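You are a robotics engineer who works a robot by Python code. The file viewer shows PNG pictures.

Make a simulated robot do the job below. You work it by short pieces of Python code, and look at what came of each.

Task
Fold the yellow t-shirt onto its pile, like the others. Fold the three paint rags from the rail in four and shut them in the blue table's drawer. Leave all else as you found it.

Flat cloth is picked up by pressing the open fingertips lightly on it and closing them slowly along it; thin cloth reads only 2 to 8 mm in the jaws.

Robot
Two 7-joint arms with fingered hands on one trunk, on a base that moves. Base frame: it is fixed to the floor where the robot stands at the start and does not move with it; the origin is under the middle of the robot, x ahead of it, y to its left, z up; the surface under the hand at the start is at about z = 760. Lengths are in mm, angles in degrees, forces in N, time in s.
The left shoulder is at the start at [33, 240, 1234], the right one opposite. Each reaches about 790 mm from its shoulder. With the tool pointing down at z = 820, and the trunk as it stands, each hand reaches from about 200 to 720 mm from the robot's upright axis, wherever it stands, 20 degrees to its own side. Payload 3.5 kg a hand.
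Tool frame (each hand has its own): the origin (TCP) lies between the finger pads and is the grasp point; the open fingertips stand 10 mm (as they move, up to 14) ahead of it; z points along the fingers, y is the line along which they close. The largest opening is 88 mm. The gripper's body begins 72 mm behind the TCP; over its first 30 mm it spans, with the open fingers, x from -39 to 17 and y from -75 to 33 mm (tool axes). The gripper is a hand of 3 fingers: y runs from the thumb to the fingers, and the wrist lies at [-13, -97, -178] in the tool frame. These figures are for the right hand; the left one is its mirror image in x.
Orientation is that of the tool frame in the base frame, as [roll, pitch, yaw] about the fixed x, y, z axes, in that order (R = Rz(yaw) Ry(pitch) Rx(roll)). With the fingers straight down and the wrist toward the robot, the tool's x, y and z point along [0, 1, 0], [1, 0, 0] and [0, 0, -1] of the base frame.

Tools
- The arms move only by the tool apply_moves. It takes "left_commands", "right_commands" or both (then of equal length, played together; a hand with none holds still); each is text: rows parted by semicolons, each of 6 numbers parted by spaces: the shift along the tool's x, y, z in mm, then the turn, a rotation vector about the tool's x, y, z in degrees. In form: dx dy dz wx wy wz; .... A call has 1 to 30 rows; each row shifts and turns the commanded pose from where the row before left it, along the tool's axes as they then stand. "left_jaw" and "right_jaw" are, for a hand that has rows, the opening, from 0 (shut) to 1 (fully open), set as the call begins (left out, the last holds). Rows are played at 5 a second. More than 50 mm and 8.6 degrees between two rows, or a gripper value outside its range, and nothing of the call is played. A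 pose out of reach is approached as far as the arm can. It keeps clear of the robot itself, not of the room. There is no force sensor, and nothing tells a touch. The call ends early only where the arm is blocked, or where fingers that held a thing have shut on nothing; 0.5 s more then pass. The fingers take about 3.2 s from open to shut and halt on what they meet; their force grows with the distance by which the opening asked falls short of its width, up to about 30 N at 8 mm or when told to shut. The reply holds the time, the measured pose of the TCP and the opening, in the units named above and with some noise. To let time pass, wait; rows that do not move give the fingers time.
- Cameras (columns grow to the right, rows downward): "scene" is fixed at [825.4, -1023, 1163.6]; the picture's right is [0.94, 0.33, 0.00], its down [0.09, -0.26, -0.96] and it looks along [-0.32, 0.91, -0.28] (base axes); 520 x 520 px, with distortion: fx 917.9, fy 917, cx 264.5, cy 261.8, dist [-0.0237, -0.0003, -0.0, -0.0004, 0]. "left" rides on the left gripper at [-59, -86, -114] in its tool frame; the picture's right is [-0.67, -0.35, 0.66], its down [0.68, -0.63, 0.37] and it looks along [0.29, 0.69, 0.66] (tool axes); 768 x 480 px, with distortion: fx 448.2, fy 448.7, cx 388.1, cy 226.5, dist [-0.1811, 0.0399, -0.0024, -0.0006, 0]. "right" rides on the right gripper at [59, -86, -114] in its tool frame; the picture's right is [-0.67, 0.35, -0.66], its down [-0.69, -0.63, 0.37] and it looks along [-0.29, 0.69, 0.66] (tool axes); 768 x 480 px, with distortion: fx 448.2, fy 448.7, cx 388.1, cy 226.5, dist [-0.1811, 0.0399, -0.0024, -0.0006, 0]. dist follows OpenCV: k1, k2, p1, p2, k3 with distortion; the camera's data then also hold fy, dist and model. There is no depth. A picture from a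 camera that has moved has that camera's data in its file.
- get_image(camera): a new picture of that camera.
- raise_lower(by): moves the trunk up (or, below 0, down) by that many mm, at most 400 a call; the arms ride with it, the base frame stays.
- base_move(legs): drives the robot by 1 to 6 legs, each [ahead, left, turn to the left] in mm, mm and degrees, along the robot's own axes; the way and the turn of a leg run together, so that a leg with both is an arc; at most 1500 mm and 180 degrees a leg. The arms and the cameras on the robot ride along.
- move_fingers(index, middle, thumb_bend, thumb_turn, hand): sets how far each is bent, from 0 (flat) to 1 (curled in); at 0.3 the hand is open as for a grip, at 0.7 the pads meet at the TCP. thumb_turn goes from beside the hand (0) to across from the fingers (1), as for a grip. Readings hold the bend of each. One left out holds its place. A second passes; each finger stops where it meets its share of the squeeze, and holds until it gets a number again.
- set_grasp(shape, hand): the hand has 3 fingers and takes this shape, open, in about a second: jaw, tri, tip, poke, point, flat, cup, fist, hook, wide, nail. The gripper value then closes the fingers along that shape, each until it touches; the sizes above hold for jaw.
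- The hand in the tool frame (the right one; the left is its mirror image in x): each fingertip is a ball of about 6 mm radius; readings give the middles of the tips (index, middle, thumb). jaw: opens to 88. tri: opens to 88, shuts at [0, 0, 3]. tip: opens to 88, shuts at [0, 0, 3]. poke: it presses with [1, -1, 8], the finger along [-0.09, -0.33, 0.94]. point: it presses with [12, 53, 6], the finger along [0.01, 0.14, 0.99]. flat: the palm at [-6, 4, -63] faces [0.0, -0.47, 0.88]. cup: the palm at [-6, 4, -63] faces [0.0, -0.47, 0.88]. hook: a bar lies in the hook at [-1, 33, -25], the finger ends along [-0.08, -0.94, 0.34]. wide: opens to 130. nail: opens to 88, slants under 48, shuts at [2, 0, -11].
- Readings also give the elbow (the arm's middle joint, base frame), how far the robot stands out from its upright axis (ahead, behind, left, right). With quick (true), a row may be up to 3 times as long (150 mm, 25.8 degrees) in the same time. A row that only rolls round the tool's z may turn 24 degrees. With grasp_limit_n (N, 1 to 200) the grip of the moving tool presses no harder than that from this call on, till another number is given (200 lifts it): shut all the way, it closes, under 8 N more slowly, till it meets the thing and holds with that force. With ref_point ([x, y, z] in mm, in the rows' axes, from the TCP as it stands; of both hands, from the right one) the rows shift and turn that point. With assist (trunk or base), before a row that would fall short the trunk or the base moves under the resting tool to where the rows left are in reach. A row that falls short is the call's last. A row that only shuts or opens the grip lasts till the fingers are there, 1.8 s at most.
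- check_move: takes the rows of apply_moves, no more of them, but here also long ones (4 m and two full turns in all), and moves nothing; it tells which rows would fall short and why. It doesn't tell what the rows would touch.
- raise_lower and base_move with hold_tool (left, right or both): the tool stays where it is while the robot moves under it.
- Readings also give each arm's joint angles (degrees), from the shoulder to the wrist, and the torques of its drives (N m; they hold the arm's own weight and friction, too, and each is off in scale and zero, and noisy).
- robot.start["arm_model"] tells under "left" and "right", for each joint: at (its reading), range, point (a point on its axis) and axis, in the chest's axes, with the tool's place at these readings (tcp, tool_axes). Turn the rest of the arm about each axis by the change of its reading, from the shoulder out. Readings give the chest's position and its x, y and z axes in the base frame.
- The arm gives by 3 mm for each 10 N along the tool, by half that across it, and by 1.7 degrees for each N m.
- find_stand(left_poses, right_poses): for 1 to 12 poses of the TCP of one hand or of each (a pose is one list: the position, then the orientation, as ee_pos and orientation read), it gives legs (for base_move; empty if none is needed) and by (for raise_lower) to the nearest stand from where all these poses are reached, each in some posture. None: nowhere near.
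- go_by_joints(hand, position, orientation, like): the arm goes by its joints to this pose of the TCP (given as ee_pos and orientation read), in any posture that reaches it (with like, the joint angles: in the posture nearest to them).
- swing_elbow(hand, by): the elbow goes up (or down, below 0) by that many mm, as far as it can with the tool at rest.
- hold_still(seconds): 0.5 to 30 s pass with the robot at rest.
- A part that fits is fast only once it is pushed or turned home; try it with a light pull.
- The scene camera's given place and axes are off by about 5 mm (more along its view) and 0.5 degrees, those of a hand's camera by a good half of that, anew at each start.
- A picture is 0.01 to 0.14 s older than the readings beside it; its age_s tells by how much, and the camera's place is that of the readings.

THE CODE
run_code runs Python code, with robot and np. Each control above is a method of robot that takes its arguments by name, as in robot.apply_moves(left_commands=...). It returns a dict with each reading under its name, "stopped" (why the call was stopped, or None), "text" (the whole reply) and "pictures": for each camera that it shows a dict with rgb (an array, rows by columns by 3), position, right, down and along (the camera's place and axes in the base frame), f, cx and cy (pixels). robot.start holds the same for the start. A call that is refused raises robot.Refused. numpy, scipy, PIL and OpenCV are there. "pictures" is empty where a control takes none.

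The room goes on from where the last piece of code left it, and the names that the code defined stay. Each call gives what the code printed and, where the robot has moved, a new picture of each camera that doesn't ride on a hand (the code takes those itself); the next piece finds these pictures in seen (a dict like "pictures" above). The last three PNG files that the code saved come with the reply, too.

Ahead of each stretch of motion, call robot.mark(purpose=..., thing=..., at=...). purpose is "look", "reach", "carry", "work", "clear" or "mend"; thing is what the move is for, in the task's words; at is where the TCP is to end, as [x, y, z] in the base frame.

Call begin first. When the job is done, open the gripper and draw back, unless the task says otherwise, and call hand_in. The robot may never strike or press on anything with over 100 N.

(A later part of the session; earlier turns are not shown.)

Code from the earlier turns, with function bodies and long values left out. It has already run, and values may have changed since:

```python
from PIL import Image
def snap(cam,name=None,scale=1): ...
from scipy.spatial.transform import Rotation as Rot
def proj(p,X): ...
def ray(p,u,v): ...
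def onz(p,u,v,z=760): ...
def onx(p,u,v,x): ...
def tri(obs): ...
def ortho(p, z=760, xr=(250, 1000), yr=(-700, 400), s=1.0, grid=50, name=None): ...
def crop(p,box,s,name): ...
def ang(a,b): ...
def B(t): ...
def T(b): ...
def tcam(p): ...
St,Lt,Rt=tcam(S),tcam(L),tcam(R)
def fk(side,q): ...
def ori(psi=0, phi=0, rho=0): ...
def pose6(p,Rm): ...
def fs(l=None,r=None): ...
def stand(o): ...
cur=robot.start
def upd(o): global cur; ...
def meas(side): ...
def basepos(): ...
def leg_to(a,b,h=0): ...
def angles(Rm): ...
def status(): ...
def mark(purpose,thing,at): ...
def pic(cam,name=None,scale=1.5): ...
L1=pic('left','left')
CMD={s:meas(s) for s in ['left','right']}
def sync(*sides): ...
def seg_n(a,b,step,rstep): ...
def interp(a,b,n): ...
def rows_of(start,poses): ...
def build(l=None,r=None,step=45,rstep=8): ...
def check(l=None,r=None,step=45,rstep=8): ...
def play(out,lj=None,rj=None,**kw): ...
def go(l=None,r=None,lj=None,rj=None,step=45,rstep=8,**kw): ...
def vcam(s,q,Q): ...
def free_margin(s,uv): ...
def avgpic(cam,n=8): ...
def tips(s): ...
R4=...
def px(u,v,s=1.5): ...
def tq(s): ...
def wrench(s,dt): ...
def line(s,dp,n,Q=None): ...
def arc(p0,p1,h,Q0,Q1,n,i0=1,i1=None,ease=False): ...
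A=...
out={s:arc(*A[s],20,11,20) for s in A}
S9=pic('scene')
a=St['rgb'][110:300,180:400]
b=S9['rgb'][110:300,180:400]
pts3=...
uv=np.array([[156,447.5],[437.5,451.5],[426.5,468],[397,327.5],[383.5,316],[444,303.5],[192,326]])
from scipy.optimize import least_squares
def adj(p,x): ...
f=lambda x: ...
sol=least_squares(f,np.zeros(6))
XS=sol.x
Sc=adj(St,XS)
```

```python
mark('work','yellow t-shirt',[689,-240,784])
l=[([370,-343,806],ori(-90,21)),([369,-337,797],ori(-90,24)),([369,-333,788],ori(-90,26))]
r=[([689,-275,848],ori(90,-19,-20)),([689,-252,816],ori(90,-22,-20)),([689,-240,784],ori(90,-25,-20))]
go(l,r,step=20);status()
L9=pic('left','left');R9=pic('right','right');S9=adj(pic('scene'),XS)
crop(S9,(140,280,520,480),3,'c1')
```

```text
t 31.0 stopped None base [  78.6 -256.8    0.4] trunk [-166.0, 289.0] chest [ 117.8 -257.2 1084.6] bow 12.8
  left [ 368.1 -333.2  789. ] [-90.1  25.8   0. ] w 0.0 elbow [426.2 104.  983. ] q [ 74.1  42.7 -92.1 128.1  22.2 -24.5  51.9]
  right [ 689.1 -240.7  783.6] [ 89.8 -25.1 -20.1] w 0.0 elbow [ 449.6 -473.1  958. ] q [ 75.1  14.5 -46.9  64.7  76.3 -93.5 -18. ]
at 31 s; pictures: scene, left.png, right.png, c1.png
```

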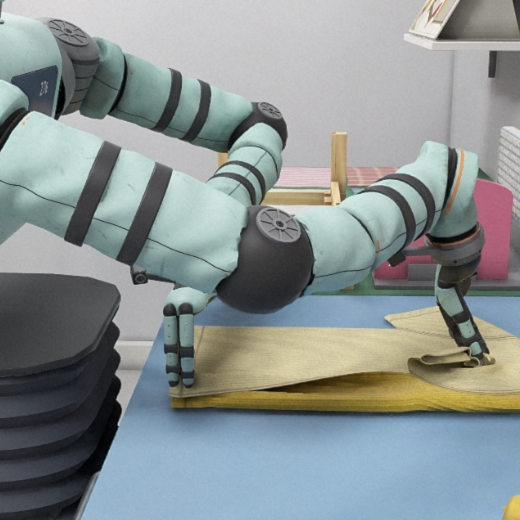

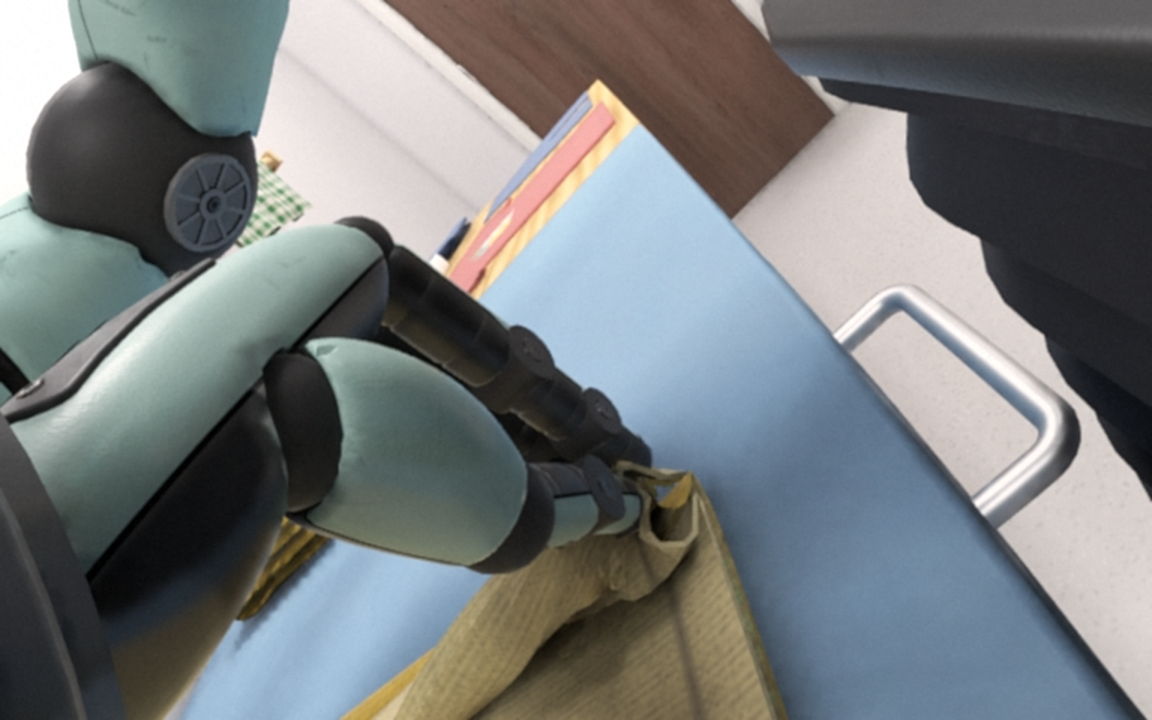

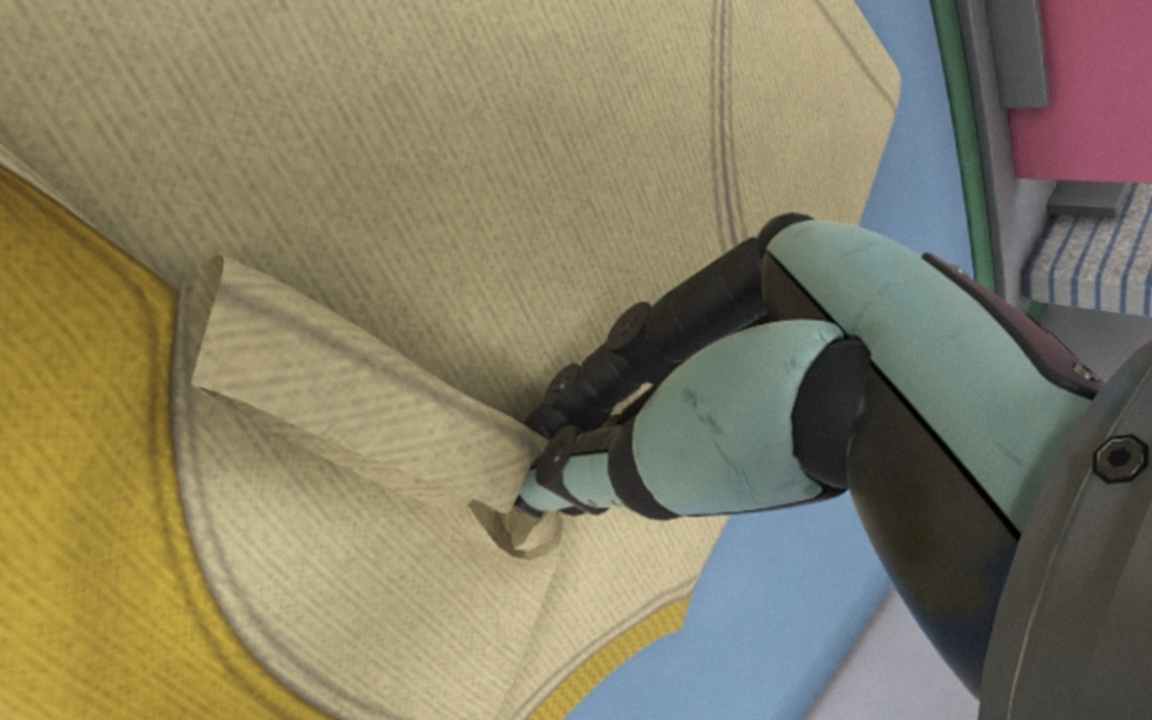

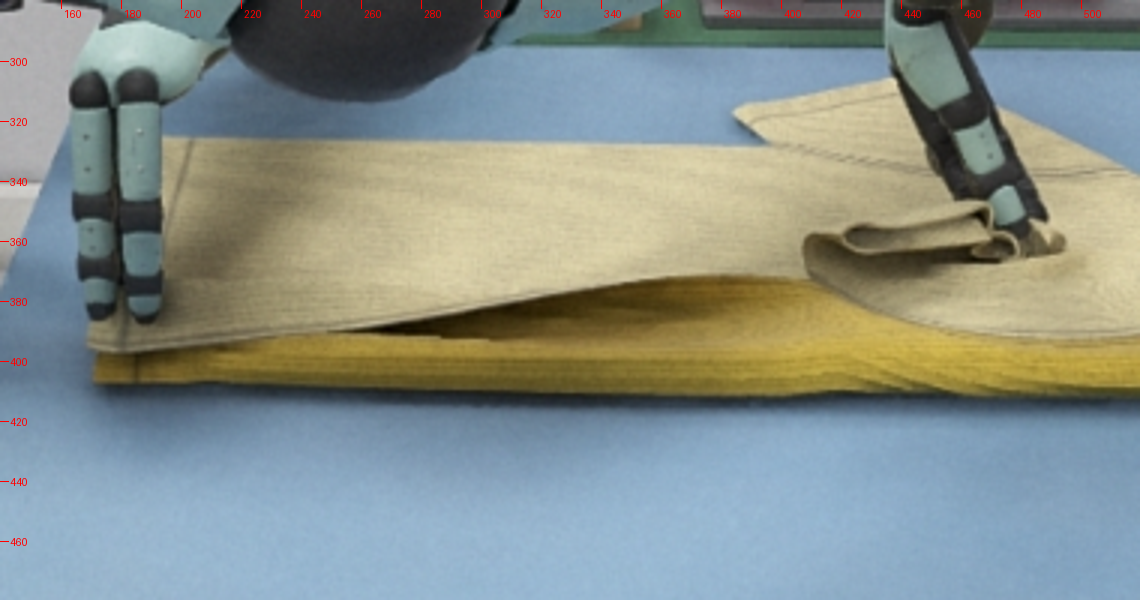

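```python
mark('clear','yellow t-shirt',[689,-205,795])
out={'left':line('left',[0,27,2],7,ori(-90,10)),'right':line('right',[0,35,8],7,ori(90,-12,-20))}
play(out,0.45,0.45);status()
L10=pic('left','left');R10=pic('right','right');S10=adj(pic('scene'),XS)
crop(S10,(140,280,520,480),3,'c1')
```

```text
t 33.2 stopped None base [  78.6 -256.8    0.4] trunk [-166.0, 289.0] chest [ 117.9 -257.3 1084.6] bow 12.8
  left [ 368.5 -306.5  790.7] [-89.8  10.1   0.1] w 40.3 elbow [ 457.8   74.2 1057. ] q [  90.9   41.5 -100.   131.8   39.8  -35.9   56.8]
  right [ 688.7 -206.   792. ] [ 89.7 -12.4 -19.9] w 39.9 elbow [ 444.9 -474.8  947. ] q [ 72.7  13.8 -42.5  66.1  76.5 -83.8 -22.2]
at 33 s; pictures: scene, left.png, right.png, c1.png
```

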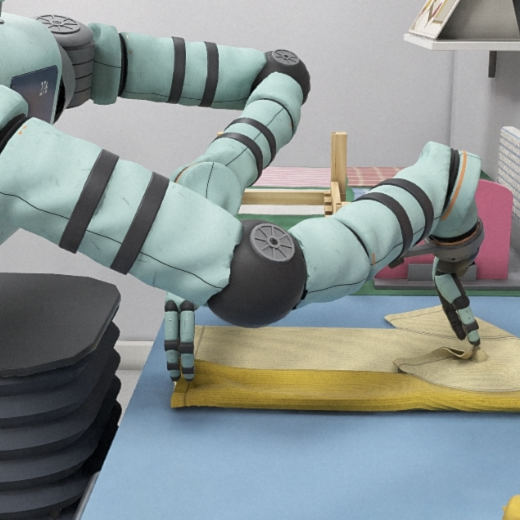

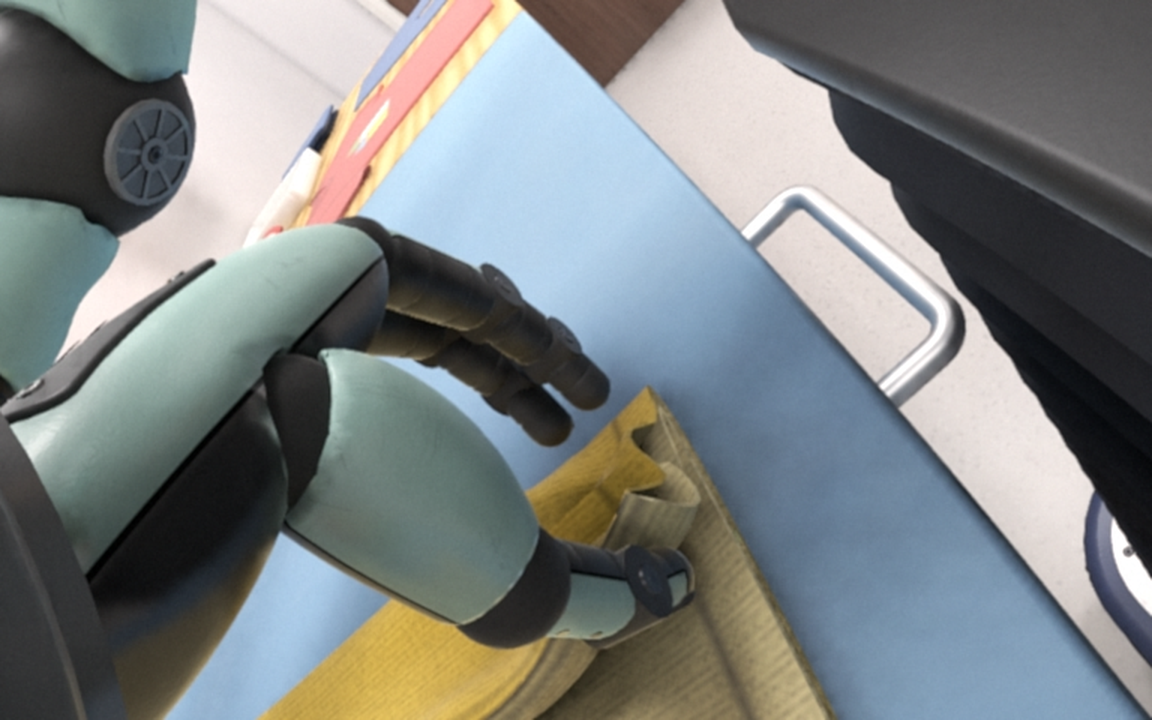

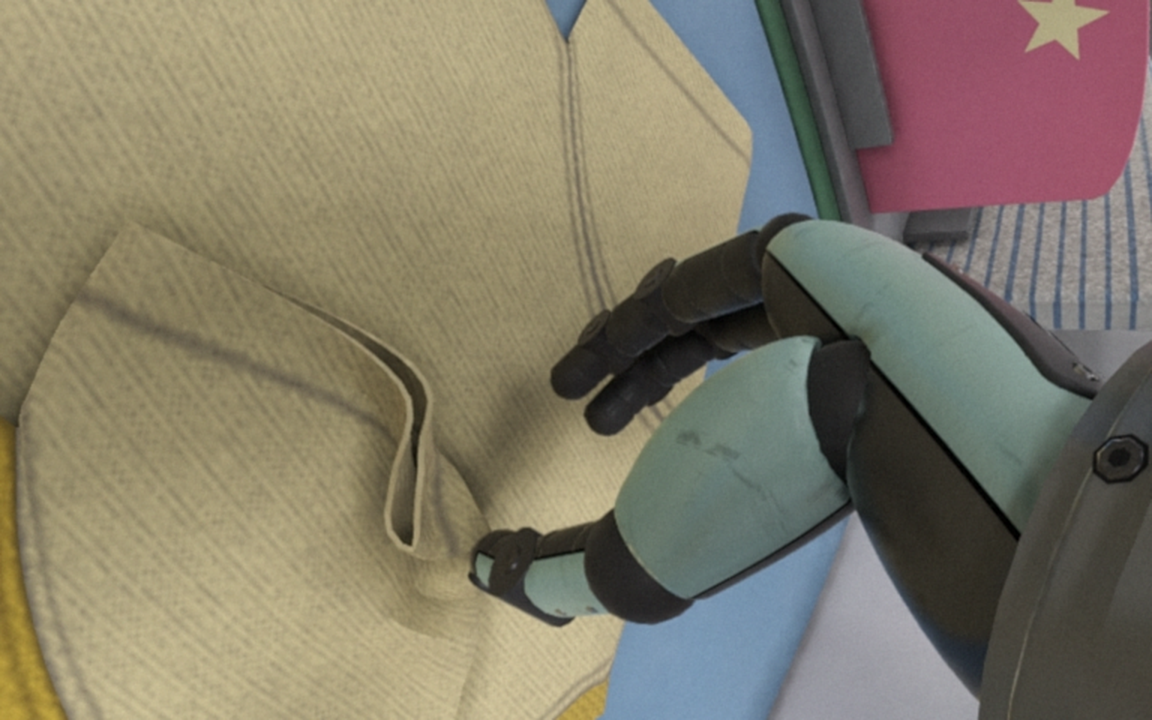

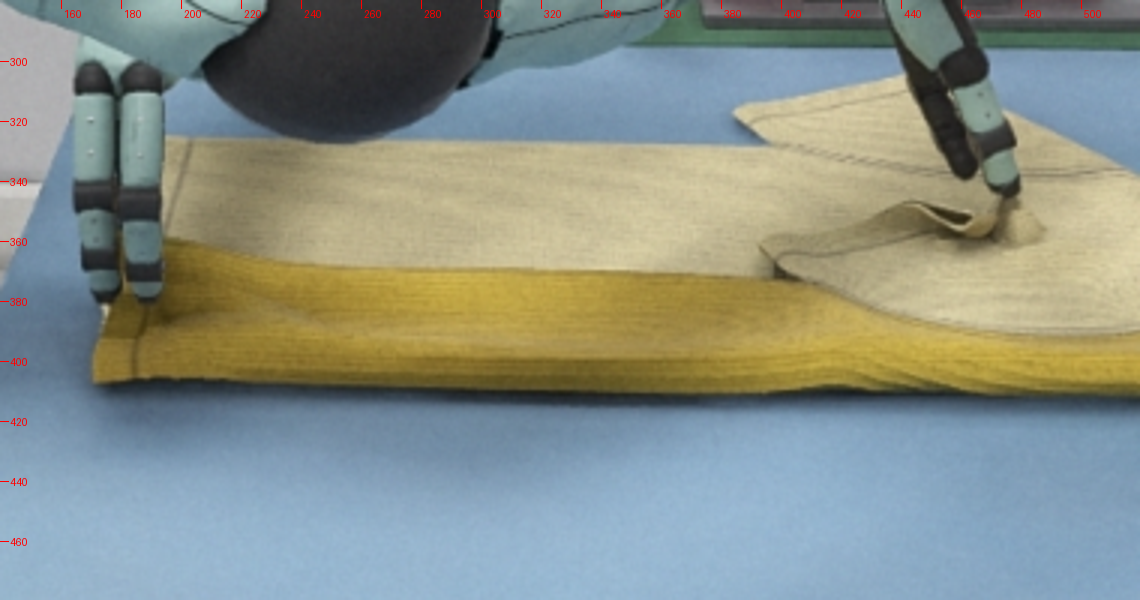

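```python
print(tips('right'),tips('left'))
crop(S10,(385,320,505,410),9,'c1')
ortho(R10,z=772,xr=(580,800),yr=(-360,-150),s=4,grid=10,name='c2')
print(tri([(R10,*px(408,548)),(S10,462,357)]),tri([(R10,*px(425,390)),(S10,440,347)]),tri([(R10,*px(132,227)),(S10,392,361)]))
for u in (175,250,350,430,500): print(onz(S10,u,{175:406,250:408,350:410,430:409.5,500:410}[u],762))
```

```text
[[ 684.3 -181.6  782.4]
 [ 697.8 -181.2  786.5]
 [ 689.  -232.7  795.7]] [[ 363.1 -332.7  792.5]
 [ 377.5 -332.1  792.4]
 [ 369.  -280.1  782.6]]
(array([ 678.4, -241.1,  779.5]), [3.343028799083082, 3.3430287990832834]) (array([ 656.5, -216.6,  780.9]), [2.1782645766976407, 2.178264576697784]) (array([ 599.4, -239.4,  771.2]), [1.925255231198292, 1.9252552311982842])
[ 363.6 -344.8  762. ]
[ 441.4 -347.8  762. ]
[ 543.8 -350.3  762. ]
[ 625.6 -347.4  762. ]
[ 696.9 -347.2  762. ]
at 33 s; pictures: c1.png, c2.png
```

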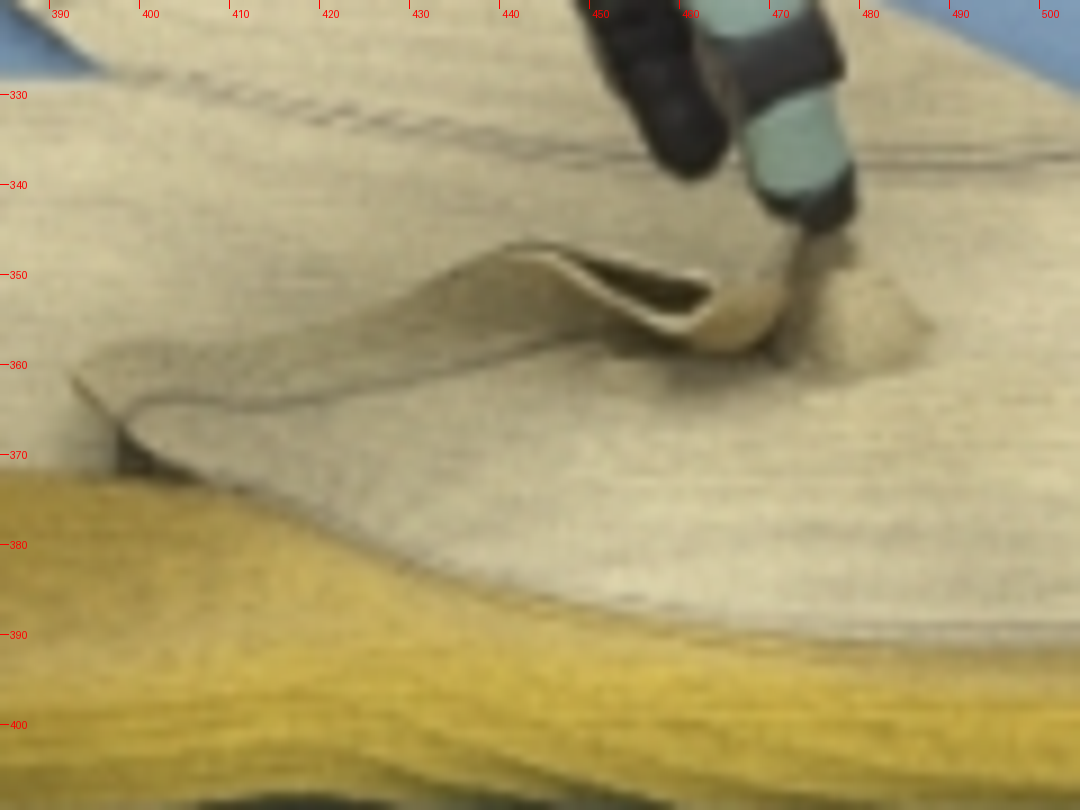

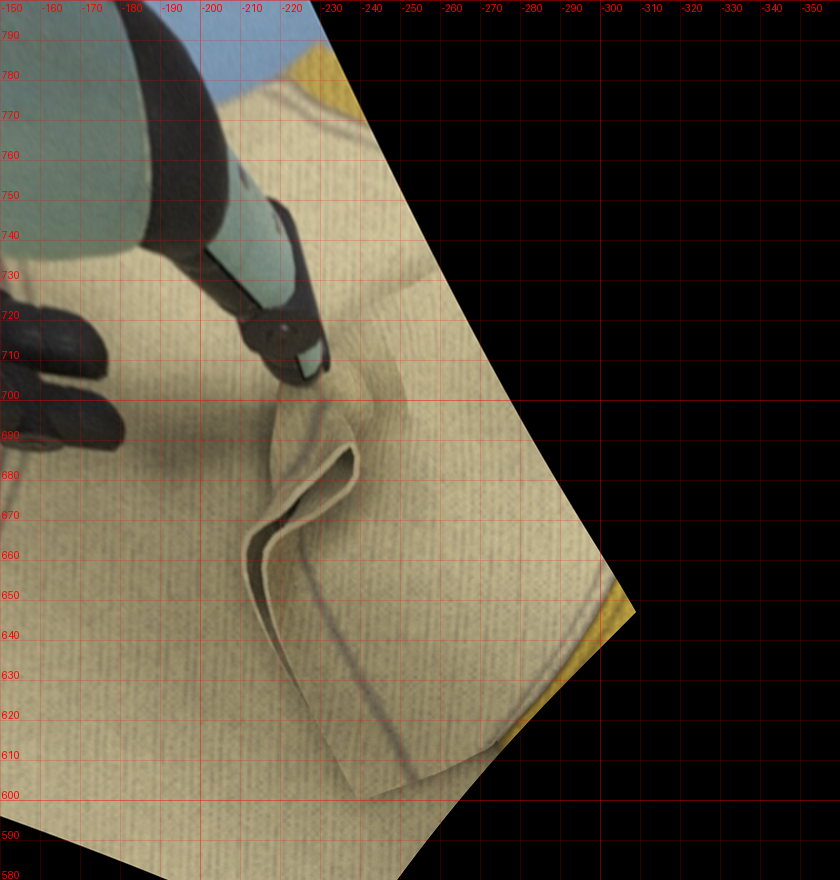

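```python
mark('work','yellow t-shirt',[692,-165,800])
l=[([370,-298,790],ori(-90,4)),([371,-292,786],ori(-90,-4)),([371,-262,783],ori(-90,-6)),([375,-250,825],ori(-90,-6))]
r=[([692,-230,797],ori(90,0,-20)),([692,-235,782],ori(90,8,-20)),([690,-170,782],ori(90,8,-20)),([680,-165,825],ori(90,4,-20))]
o=check(l,r,step=[20,10,12,25])
if 'every row' in o['text']:
    go(l,r,step=[20,10,12,25]);status()
L11=pic('left','left');R11=pic('right','right');S11=adj(pic('scene'),XS)
crop(S11,(140,280,520,480),3,'c1')
```

```text
12 rows: every row is in reach
left fingertips at the last pose, as now bent (base frame): [[435.0, -154.0, 820.0], [448.0, -149.0, 820.0], [424.0, -102.0, 826.0]]
right fingertips at the last pose, as now bent (base frame): [[687.0, 68.0, 822.0], [700.0, 72.0, 827.0], [707.0, 20.0, 821.0]]
t 36.1 stopped None base [  78.6 -256.8    0.4] trunk [-166.0, 289.0] chest [ 117.8 -257.2 1084.1] bow 12.9
  left [ 374.5 -250.5  826.2] [-90.2  -5.9  -0.2] w 40.3 elbow [ 455.1   52.  1180. ] q [ 115.7   44.  -110.8  136.7   63.6  -34.1   52.4]
  right [ 680.2 -165.6  824.7] [ 90.1   3.8 -20.1] w 39.9 elbow [ 436.8 -480.6  932. ] q [ 69.2  13.5 -37.1  71.5  78.1 -74.1 -25.5]
at 36 s; pictures: scene, left.png, right.png, c1.png
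```

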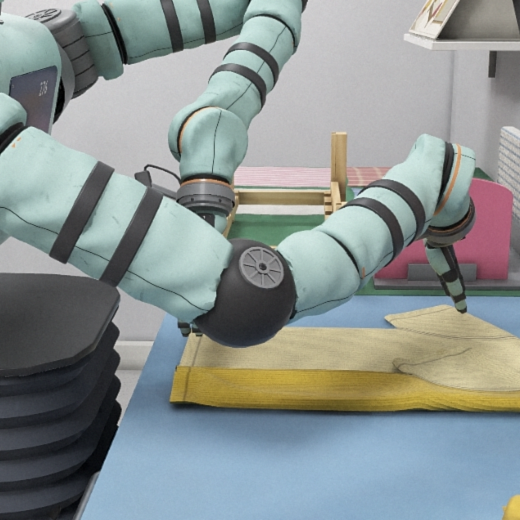

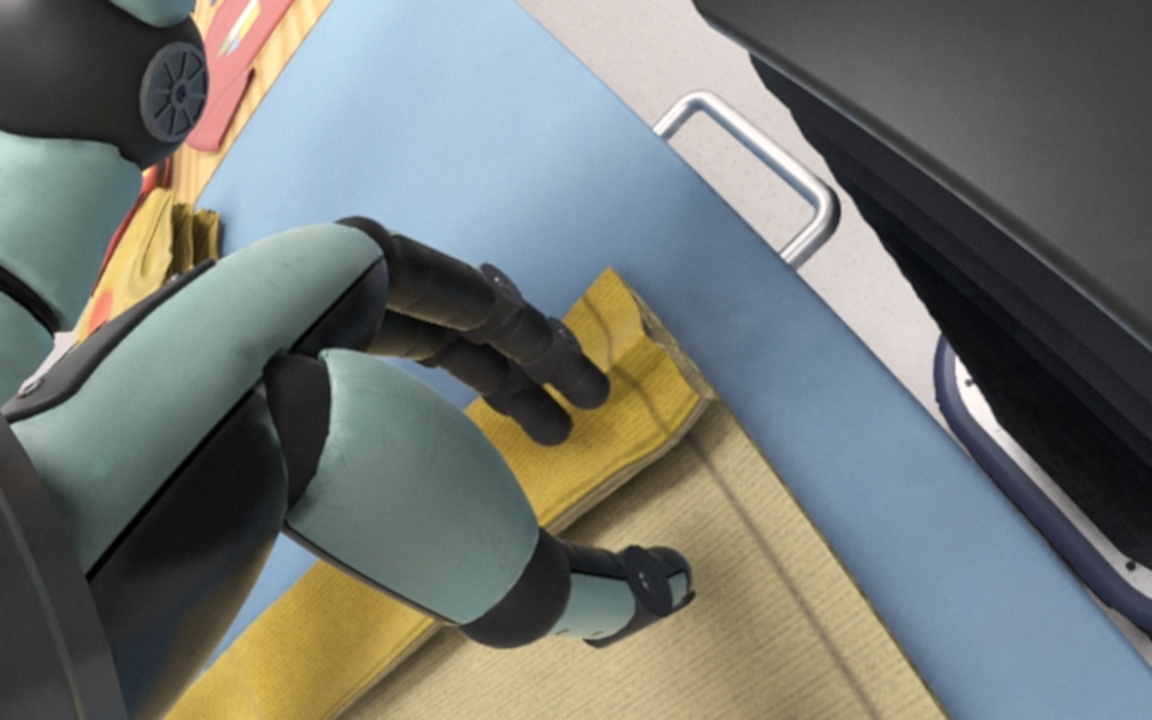

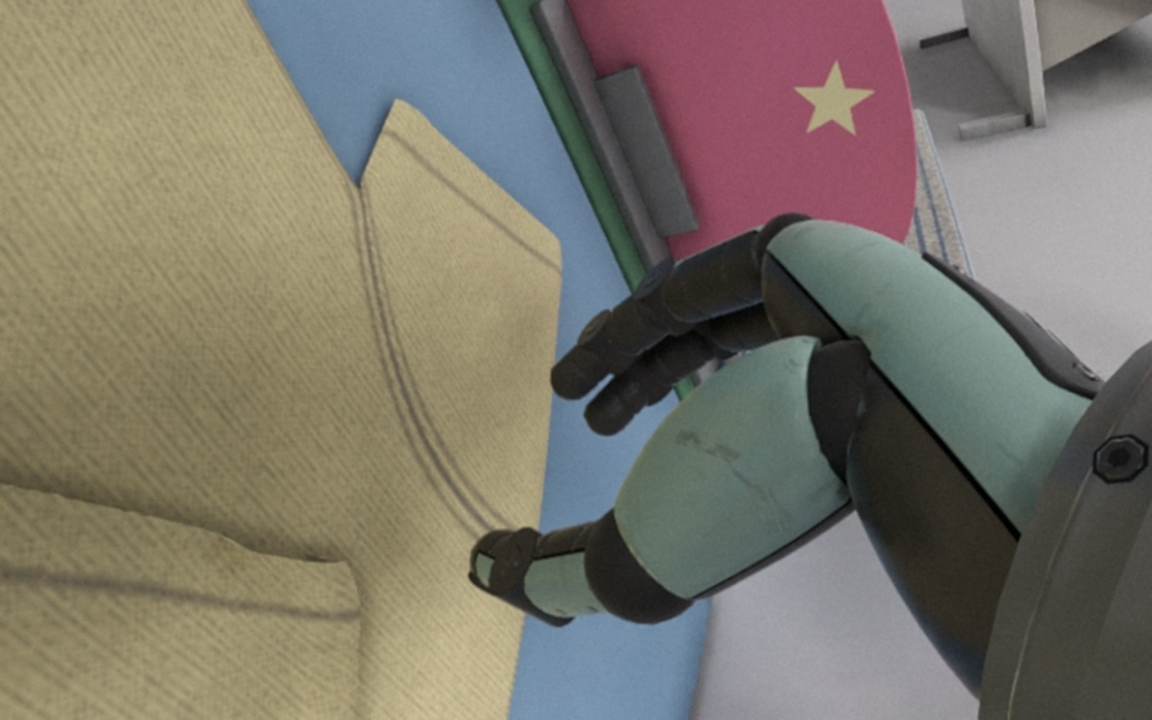

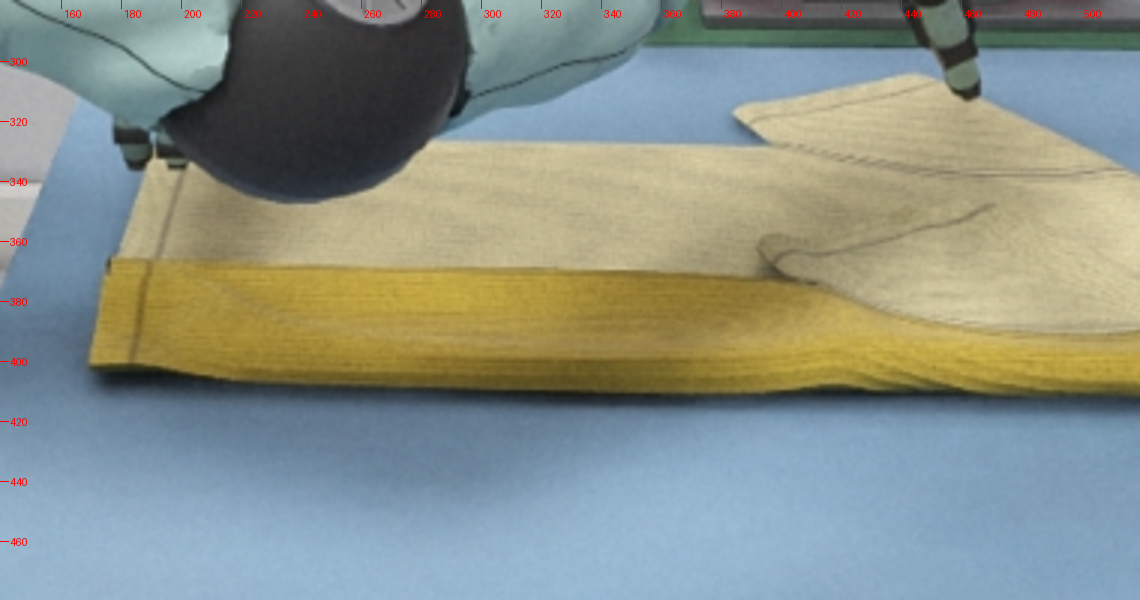

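```python
print('sleeve tip',tri([(R11,*px(350,563)),(S11,470,347)]),onz(R11,*px(350,563),769))
print('hem flap corner',onz(L11,*px(710,395),770),'fold',onz(L11,*px(611,268),768),tri([(L11,*px(611,268)),(S11,169.5,400.5)]))
print('L tip',tri([(R11,*px(558,240)),(L1,*px(531,452))]),onz(R11,*px(558,240),763),'L low',onz(R11,*px(398,99),765),'L pit',onz(R11,*px(360,186),763))
print('star',tri([(R11,*px(835,100)),(S11,445,202.5)]),tri([(R11,*px(835,100)),(R10,*px(1060,22))]))
d=ray(S11,445,176);t=(80-S11['position'][1])/d[1];print('pink top',S11['position']+t*d)
print('shelf',tri([(R11,*px(1042,70)),(R4,*px(952,48))]),tri([(R11,*px(1042,70)),(S11,420,43)]))
ortho(L11,z=768,xr=(320,560),yr=(-400,-160),s=3,grid=10,name='c1')
ortho(R11,z=765,xr=(560,800),yr=(-260,60),s=3,grid=10,name='c2')
```

```text
sleeve tip (array([ 692.9, -188.1,  767.3]), [2.6115103704417573, 2.611510370441773]) [ 688.4 -189.9  769. ]
hem flap corner [ 358.7 -276.7  770. ] fold [ 360.5 -345.4  768. ] (array([ 359.3, -345.1,  768.4]), [1.090479820692962, 1.0904798206929334])
L tip (array([699.7,  -5.1, 755.8]), [1.2570675701628704, 1.2570675701627072]) [695.8 -15.6 763. ] L low [607.2 -70.  765. ] L pit [ 621.6 -104.9  763. ]
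star (array([703.1,  86.7, 883.7]), [1.0367551176322987, 1.0367551176325467]) (array([722.5, 141. , 879.3]), [0.31531928550494703, 0.31531928550508515])
pink top [699.4  80.  924.4]
shelf (array([ 947.1,  636.7, 1093.1]), [28.205061929963485, 28.2050619299636]) (array([ 726.8,  252.7, 1058.2]), [63.511357525393386, 63.51135752539341])
at 36 s; pictures: c1.png, c2.png
```

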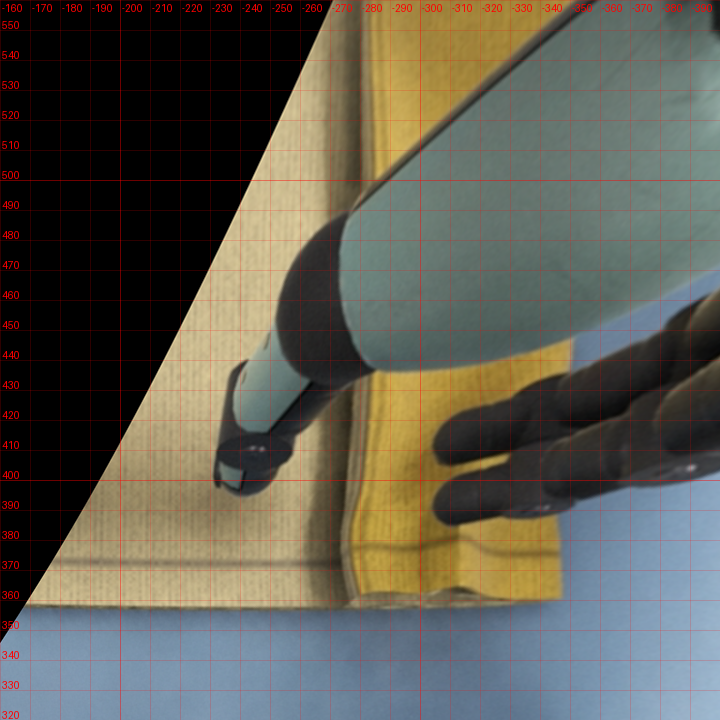

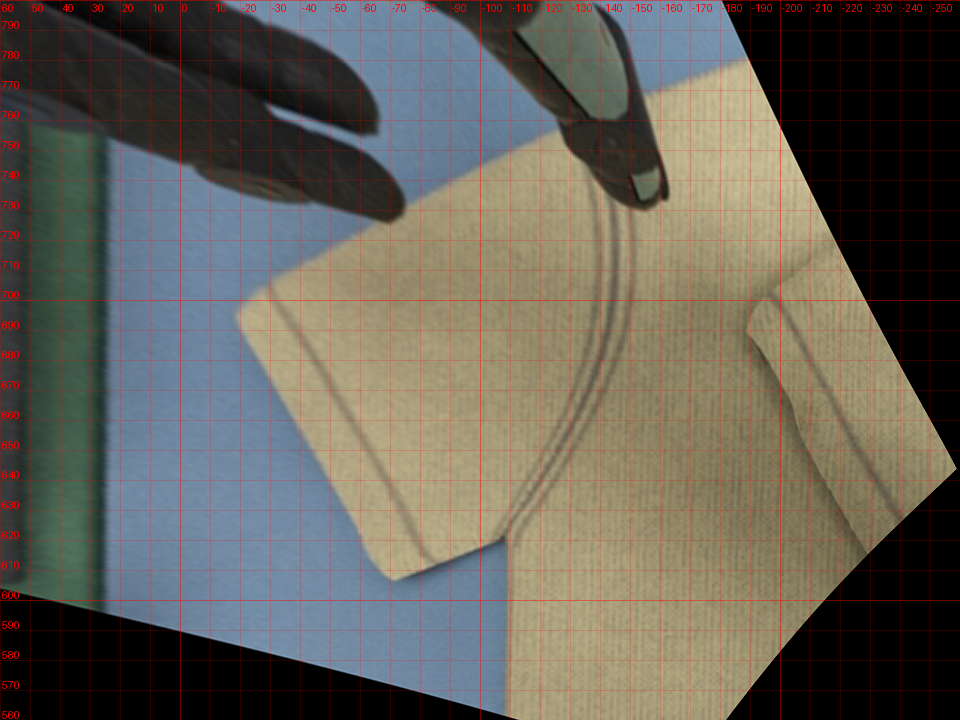

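```python
QL=ori(-45,-1,5);QR=ori(90)
l=[([470,-130,860],ori(-75,-4)),([600,-65,860],ori(-55,-2,3)),([688,-45,835],QL)]
r=[([590,-240,845],ori(90,2,-14)),([460,-200,835],ori(90,0,-5)),([369,-126,815],QR)]
o=check(l,r)
if 'every row' in o['text']:
    mark('reach','yellow t-shirt',[688,-45,770])
    go(l,r,lj=0.34,rj=0.34);status()
    L12=pic('left','left');R12=pic('right','right')
```

```text
11 rows: every row is in reach
left fingertips at the last pose, as now bent (base frame): [[691.0, 145.0, 832.0], [697.0, 157.0, 833.0], [646.0, 174.0, 834.0]]
right fingertips at the last pose, as now bent (base frame): [[377.0, 13.0, 811.0], [391.0, 17.0, 811.0], [397.0, -36.0, 812.0]]
t 38.8 stopped None base [  78.6 -256.8    0.4] trunk [-166.0, 289.0] chest [ 117.7 -256.6 1084.1] bow 12.9
  left [688.1 -45.1 835.8] [-45.3  -1.2   4.8] w 31.0 elbow [ 410.1  149.8 1171. ] q [ 110.7   63.4 -118.7   91.2  115.4  -23.    -2.2]
  right [ 368.3 -126.1  814.1] [89.8 -0.3 -0.1] w 28.1 elbow [ 395.1 -483.4  876. ] q [ 58.4  11.8 -59.1 118.5  76.5 -98.3  38.1]
at 39 s; pictures: scene, left.png, right.png
```

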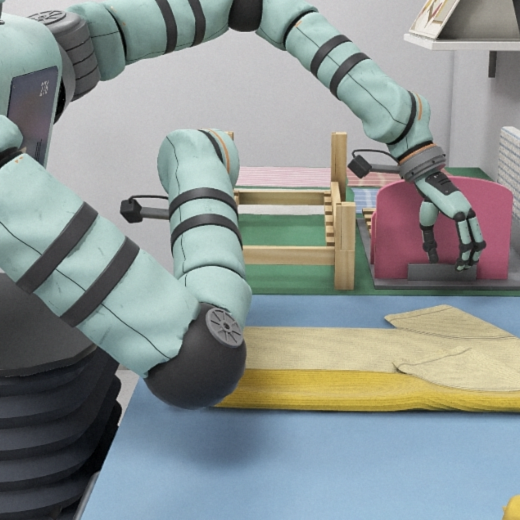

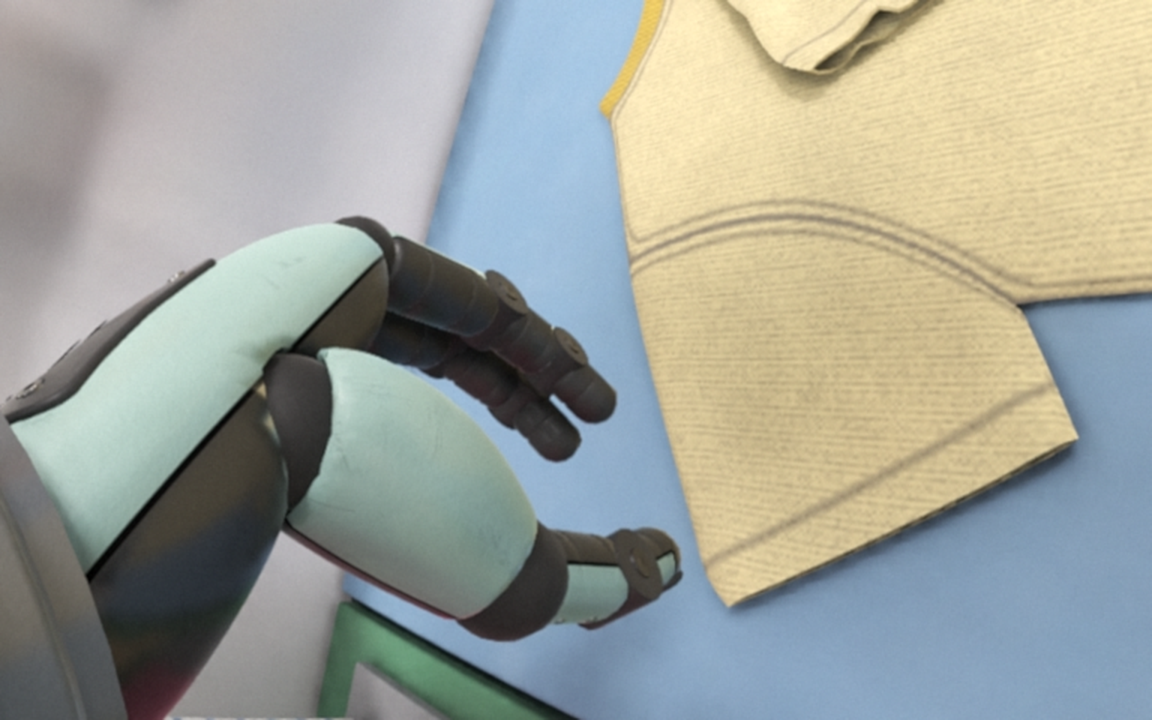

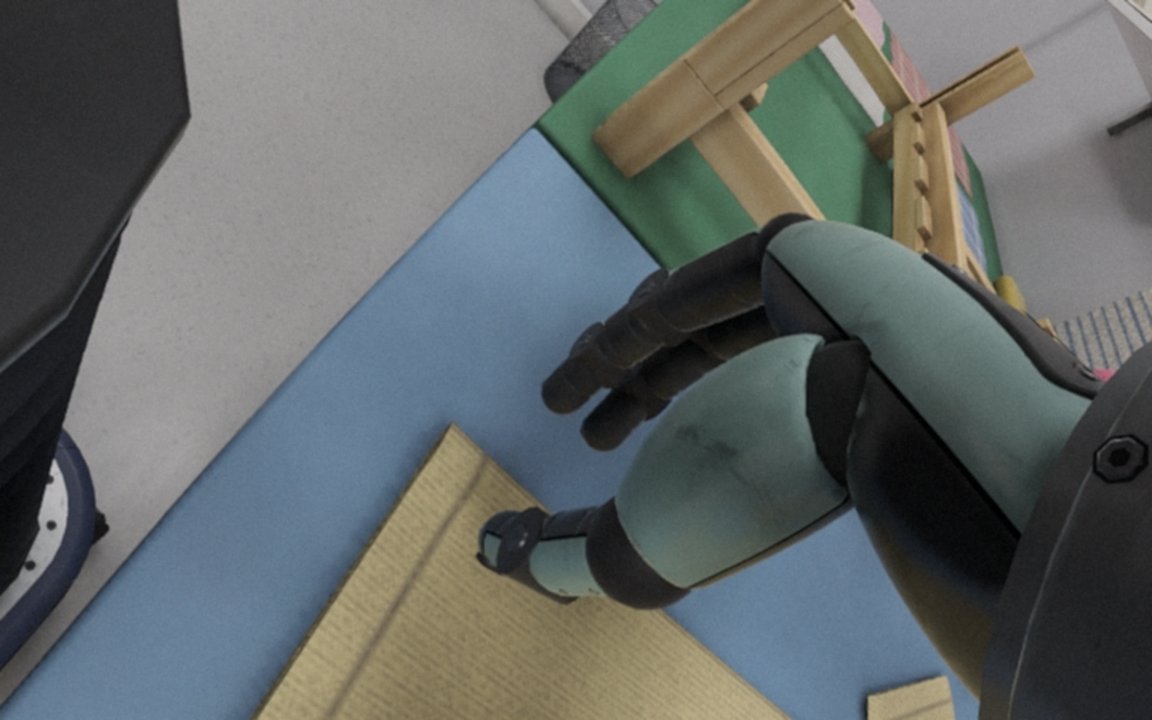

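```python
hl=onz(R12,*px(452,423),763);tl=onz(L12,*px(729,606),763.5);ll=onz(L12,*px(1077,438),765)
print(hl,tl,ll,onz(L12,*px(1020,305),763),onz(R12,*px(785,718),763))
mark('reach','yellow t-shirt',[369,-126,770])
o=upd(robot.swing_elbow(hand='right',by=80));sync('right')
# outer right-hand tips 2 mm inside the side edge; left thumb 3 mm inside the cuff
wR=cur['right_grip_width']/2+6;wL=cur['left_grip_width']/2+6
gR=np.array([hl[0]+12,hl[1]-2-wR,769.5])
e=(ll-tl);e[2]=0;e/=np.linalg.norm(e);n=np.array([-e[1],e[0],0]);n=n if n[1]<0 else -n
th=tl+e*20+n*4;gL=th+QL[:,1]*wL;gL[2]=769.3
print(gL,gR)
t0={s:tq(s) for s in CMD}
up=np.array([0,0,12.])
go([(gL+up,QL),(gL,QL)],[(gR+up,QR),(gR,QR)],step=[20,6]);status()
for s in CMD: print(s,meas(s)[0]-CMD[s][0],tips(s),wrench(s,tq(s)-t0[s]))
L13=pic('left','left');R13=pic('right','right')
```

```text
[ 358.9 -102.6  763. ] [696.3 -11.9 763.5] [603.  -65.9 765. ] [ 617.3 -101.4  763. ] [ 541.9 -106.9  763. ]
[696.2 -40.6 769.3] [ 370.9 -124.7  769.5]
t 41.1 stopped None base [  78.6 -256.8    0.4] trunk [-166.0, 289.0] chest [ 116.5 -256.8 1084.8] bow 12.8
  left [696.3 -40.9 772.1] [-45.3  -0.9   4.9] w 31.0 elbow [ 425.4  141.9 1123. ] q [ 100.3   58.7 -115.3   83.9  113.1  -18.3   -6.9]
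  right [ 370.3 -124.6  771.4] [90.4  0.1 -0. ] w 28.1 elbow [ 431.6 -504.2  924. ] q [ 69.1  19.2 -74.4 114.8  69.1 -73.6  37.1]
left [ 0.2 -0.3  2.8] [[708.2 -59.5 768.6]
 [717.3 -48.6 769.8]
 [681.6 -24.8 770.9]] [ 1.9 -1.4  4.5]
right [-0.6  0.1  1.9] [[ 366.1 -103.8  767.2]
 [ 379.  -103.3  768.8]
 [ 370.4 -145.4  768.3]] [ 1.6 -1.4  2.8]
at 41 s; pictures: scene, left.png, right.png
```

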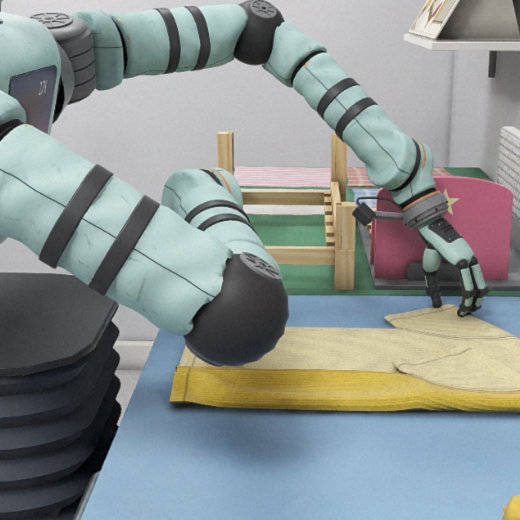

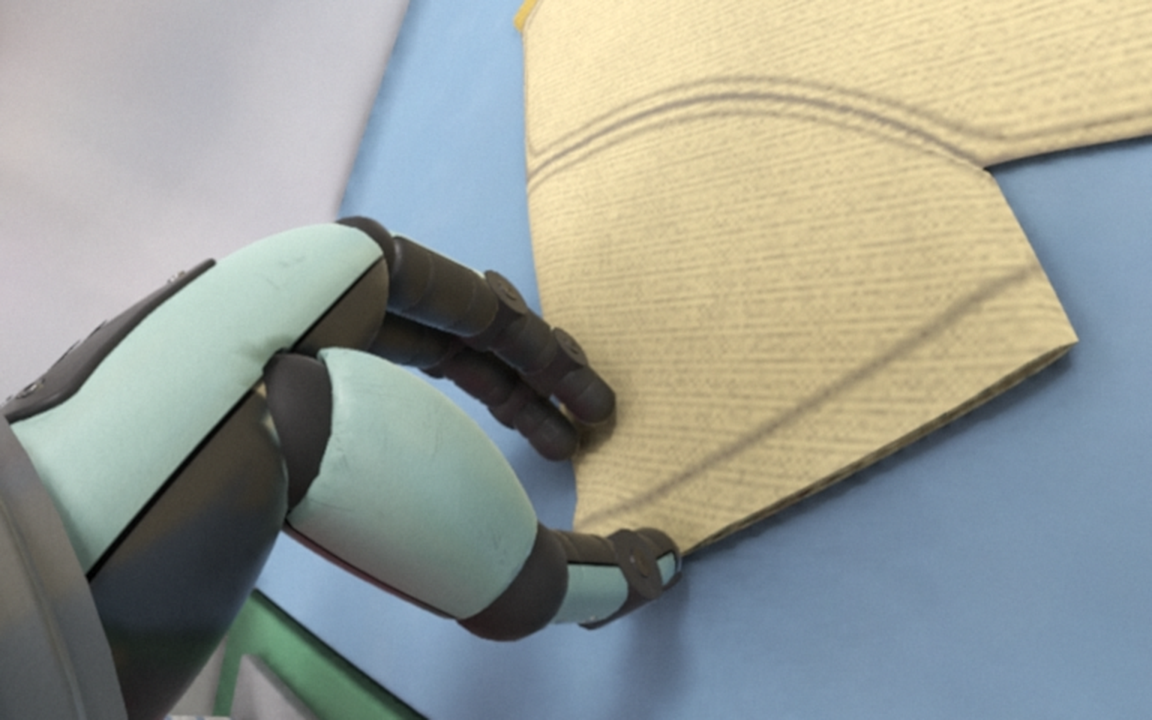

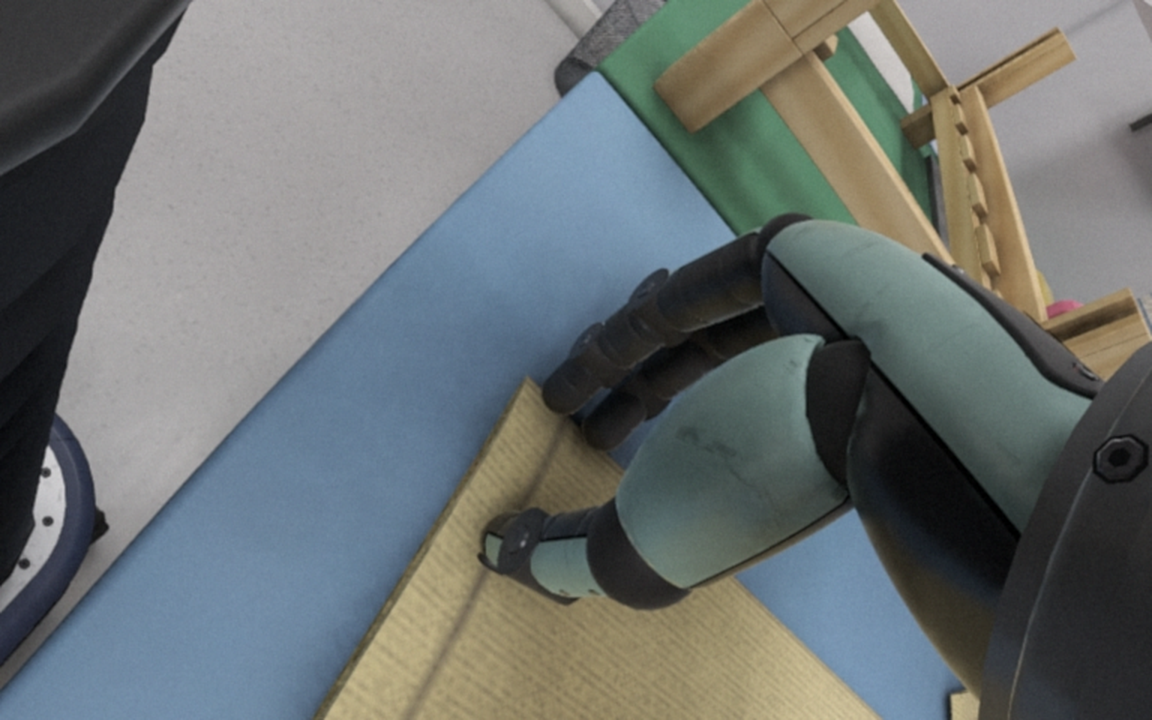

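```python
QL=ori(-45,2.5,4)
go([(gL+[0,0,-0.8],QL)],[(gR+[0,0,-0.8],QR)])
dL=np.array([0.707,-0.707,0])*11
mark('reach','yellow t-shirt',gL+dL)
out={'left':line('left',dL,4),'right':line('right',[0,-11,0],4)}
for s in out: out[s]+= [out[s][-1]]*3
play(out,0,0);status()
for s in CMD: print(s,meas(s)[0]-CMD[s][0],tips(s),wrench(s,tq(s)-t0[s]))
L14=pic('left','left');R14=pic('right','right')
```

```text
t 43.9 stopped None base [  78.6 -256.8    0.4] trunk [-166.0, 289.0] chest [ 116.  -257.1 1084.6] bow 12.7
  left [704.2 -49.3 772.6] [-45.3   2.5   3.8] w 0.0 elbow [ 423.8  146.6 1109. ] q [  96.5   58.9 -110.1   82.3  115.   -17.4  -11.1]
  right [ 370.3 -135.6  771.3] [90.3  0.1  0. ] w 0.0 elbow [ 431.5 -514.6  925. ] q [ 68.6  21.2 -74.4 116.6  69.2 -73.4  36.9]
left [ 0.3 -1.   4.1] [[700.9 -53.9 769.6]
 [712.3 -45.6 769.3]
 [698.1 -42.  768.5]] [ 6.7 -3.1  2.7]
right [-0.5  0.1  2.6] [[ 363.3 -136.8  769.3]
 [ 381.  -134.3  768.6]
 [ 372.4 -143.9  767.8]] [ 0.6 -1.4  6.3]
at 44 s; pictures: scene, left.png, right.png
```

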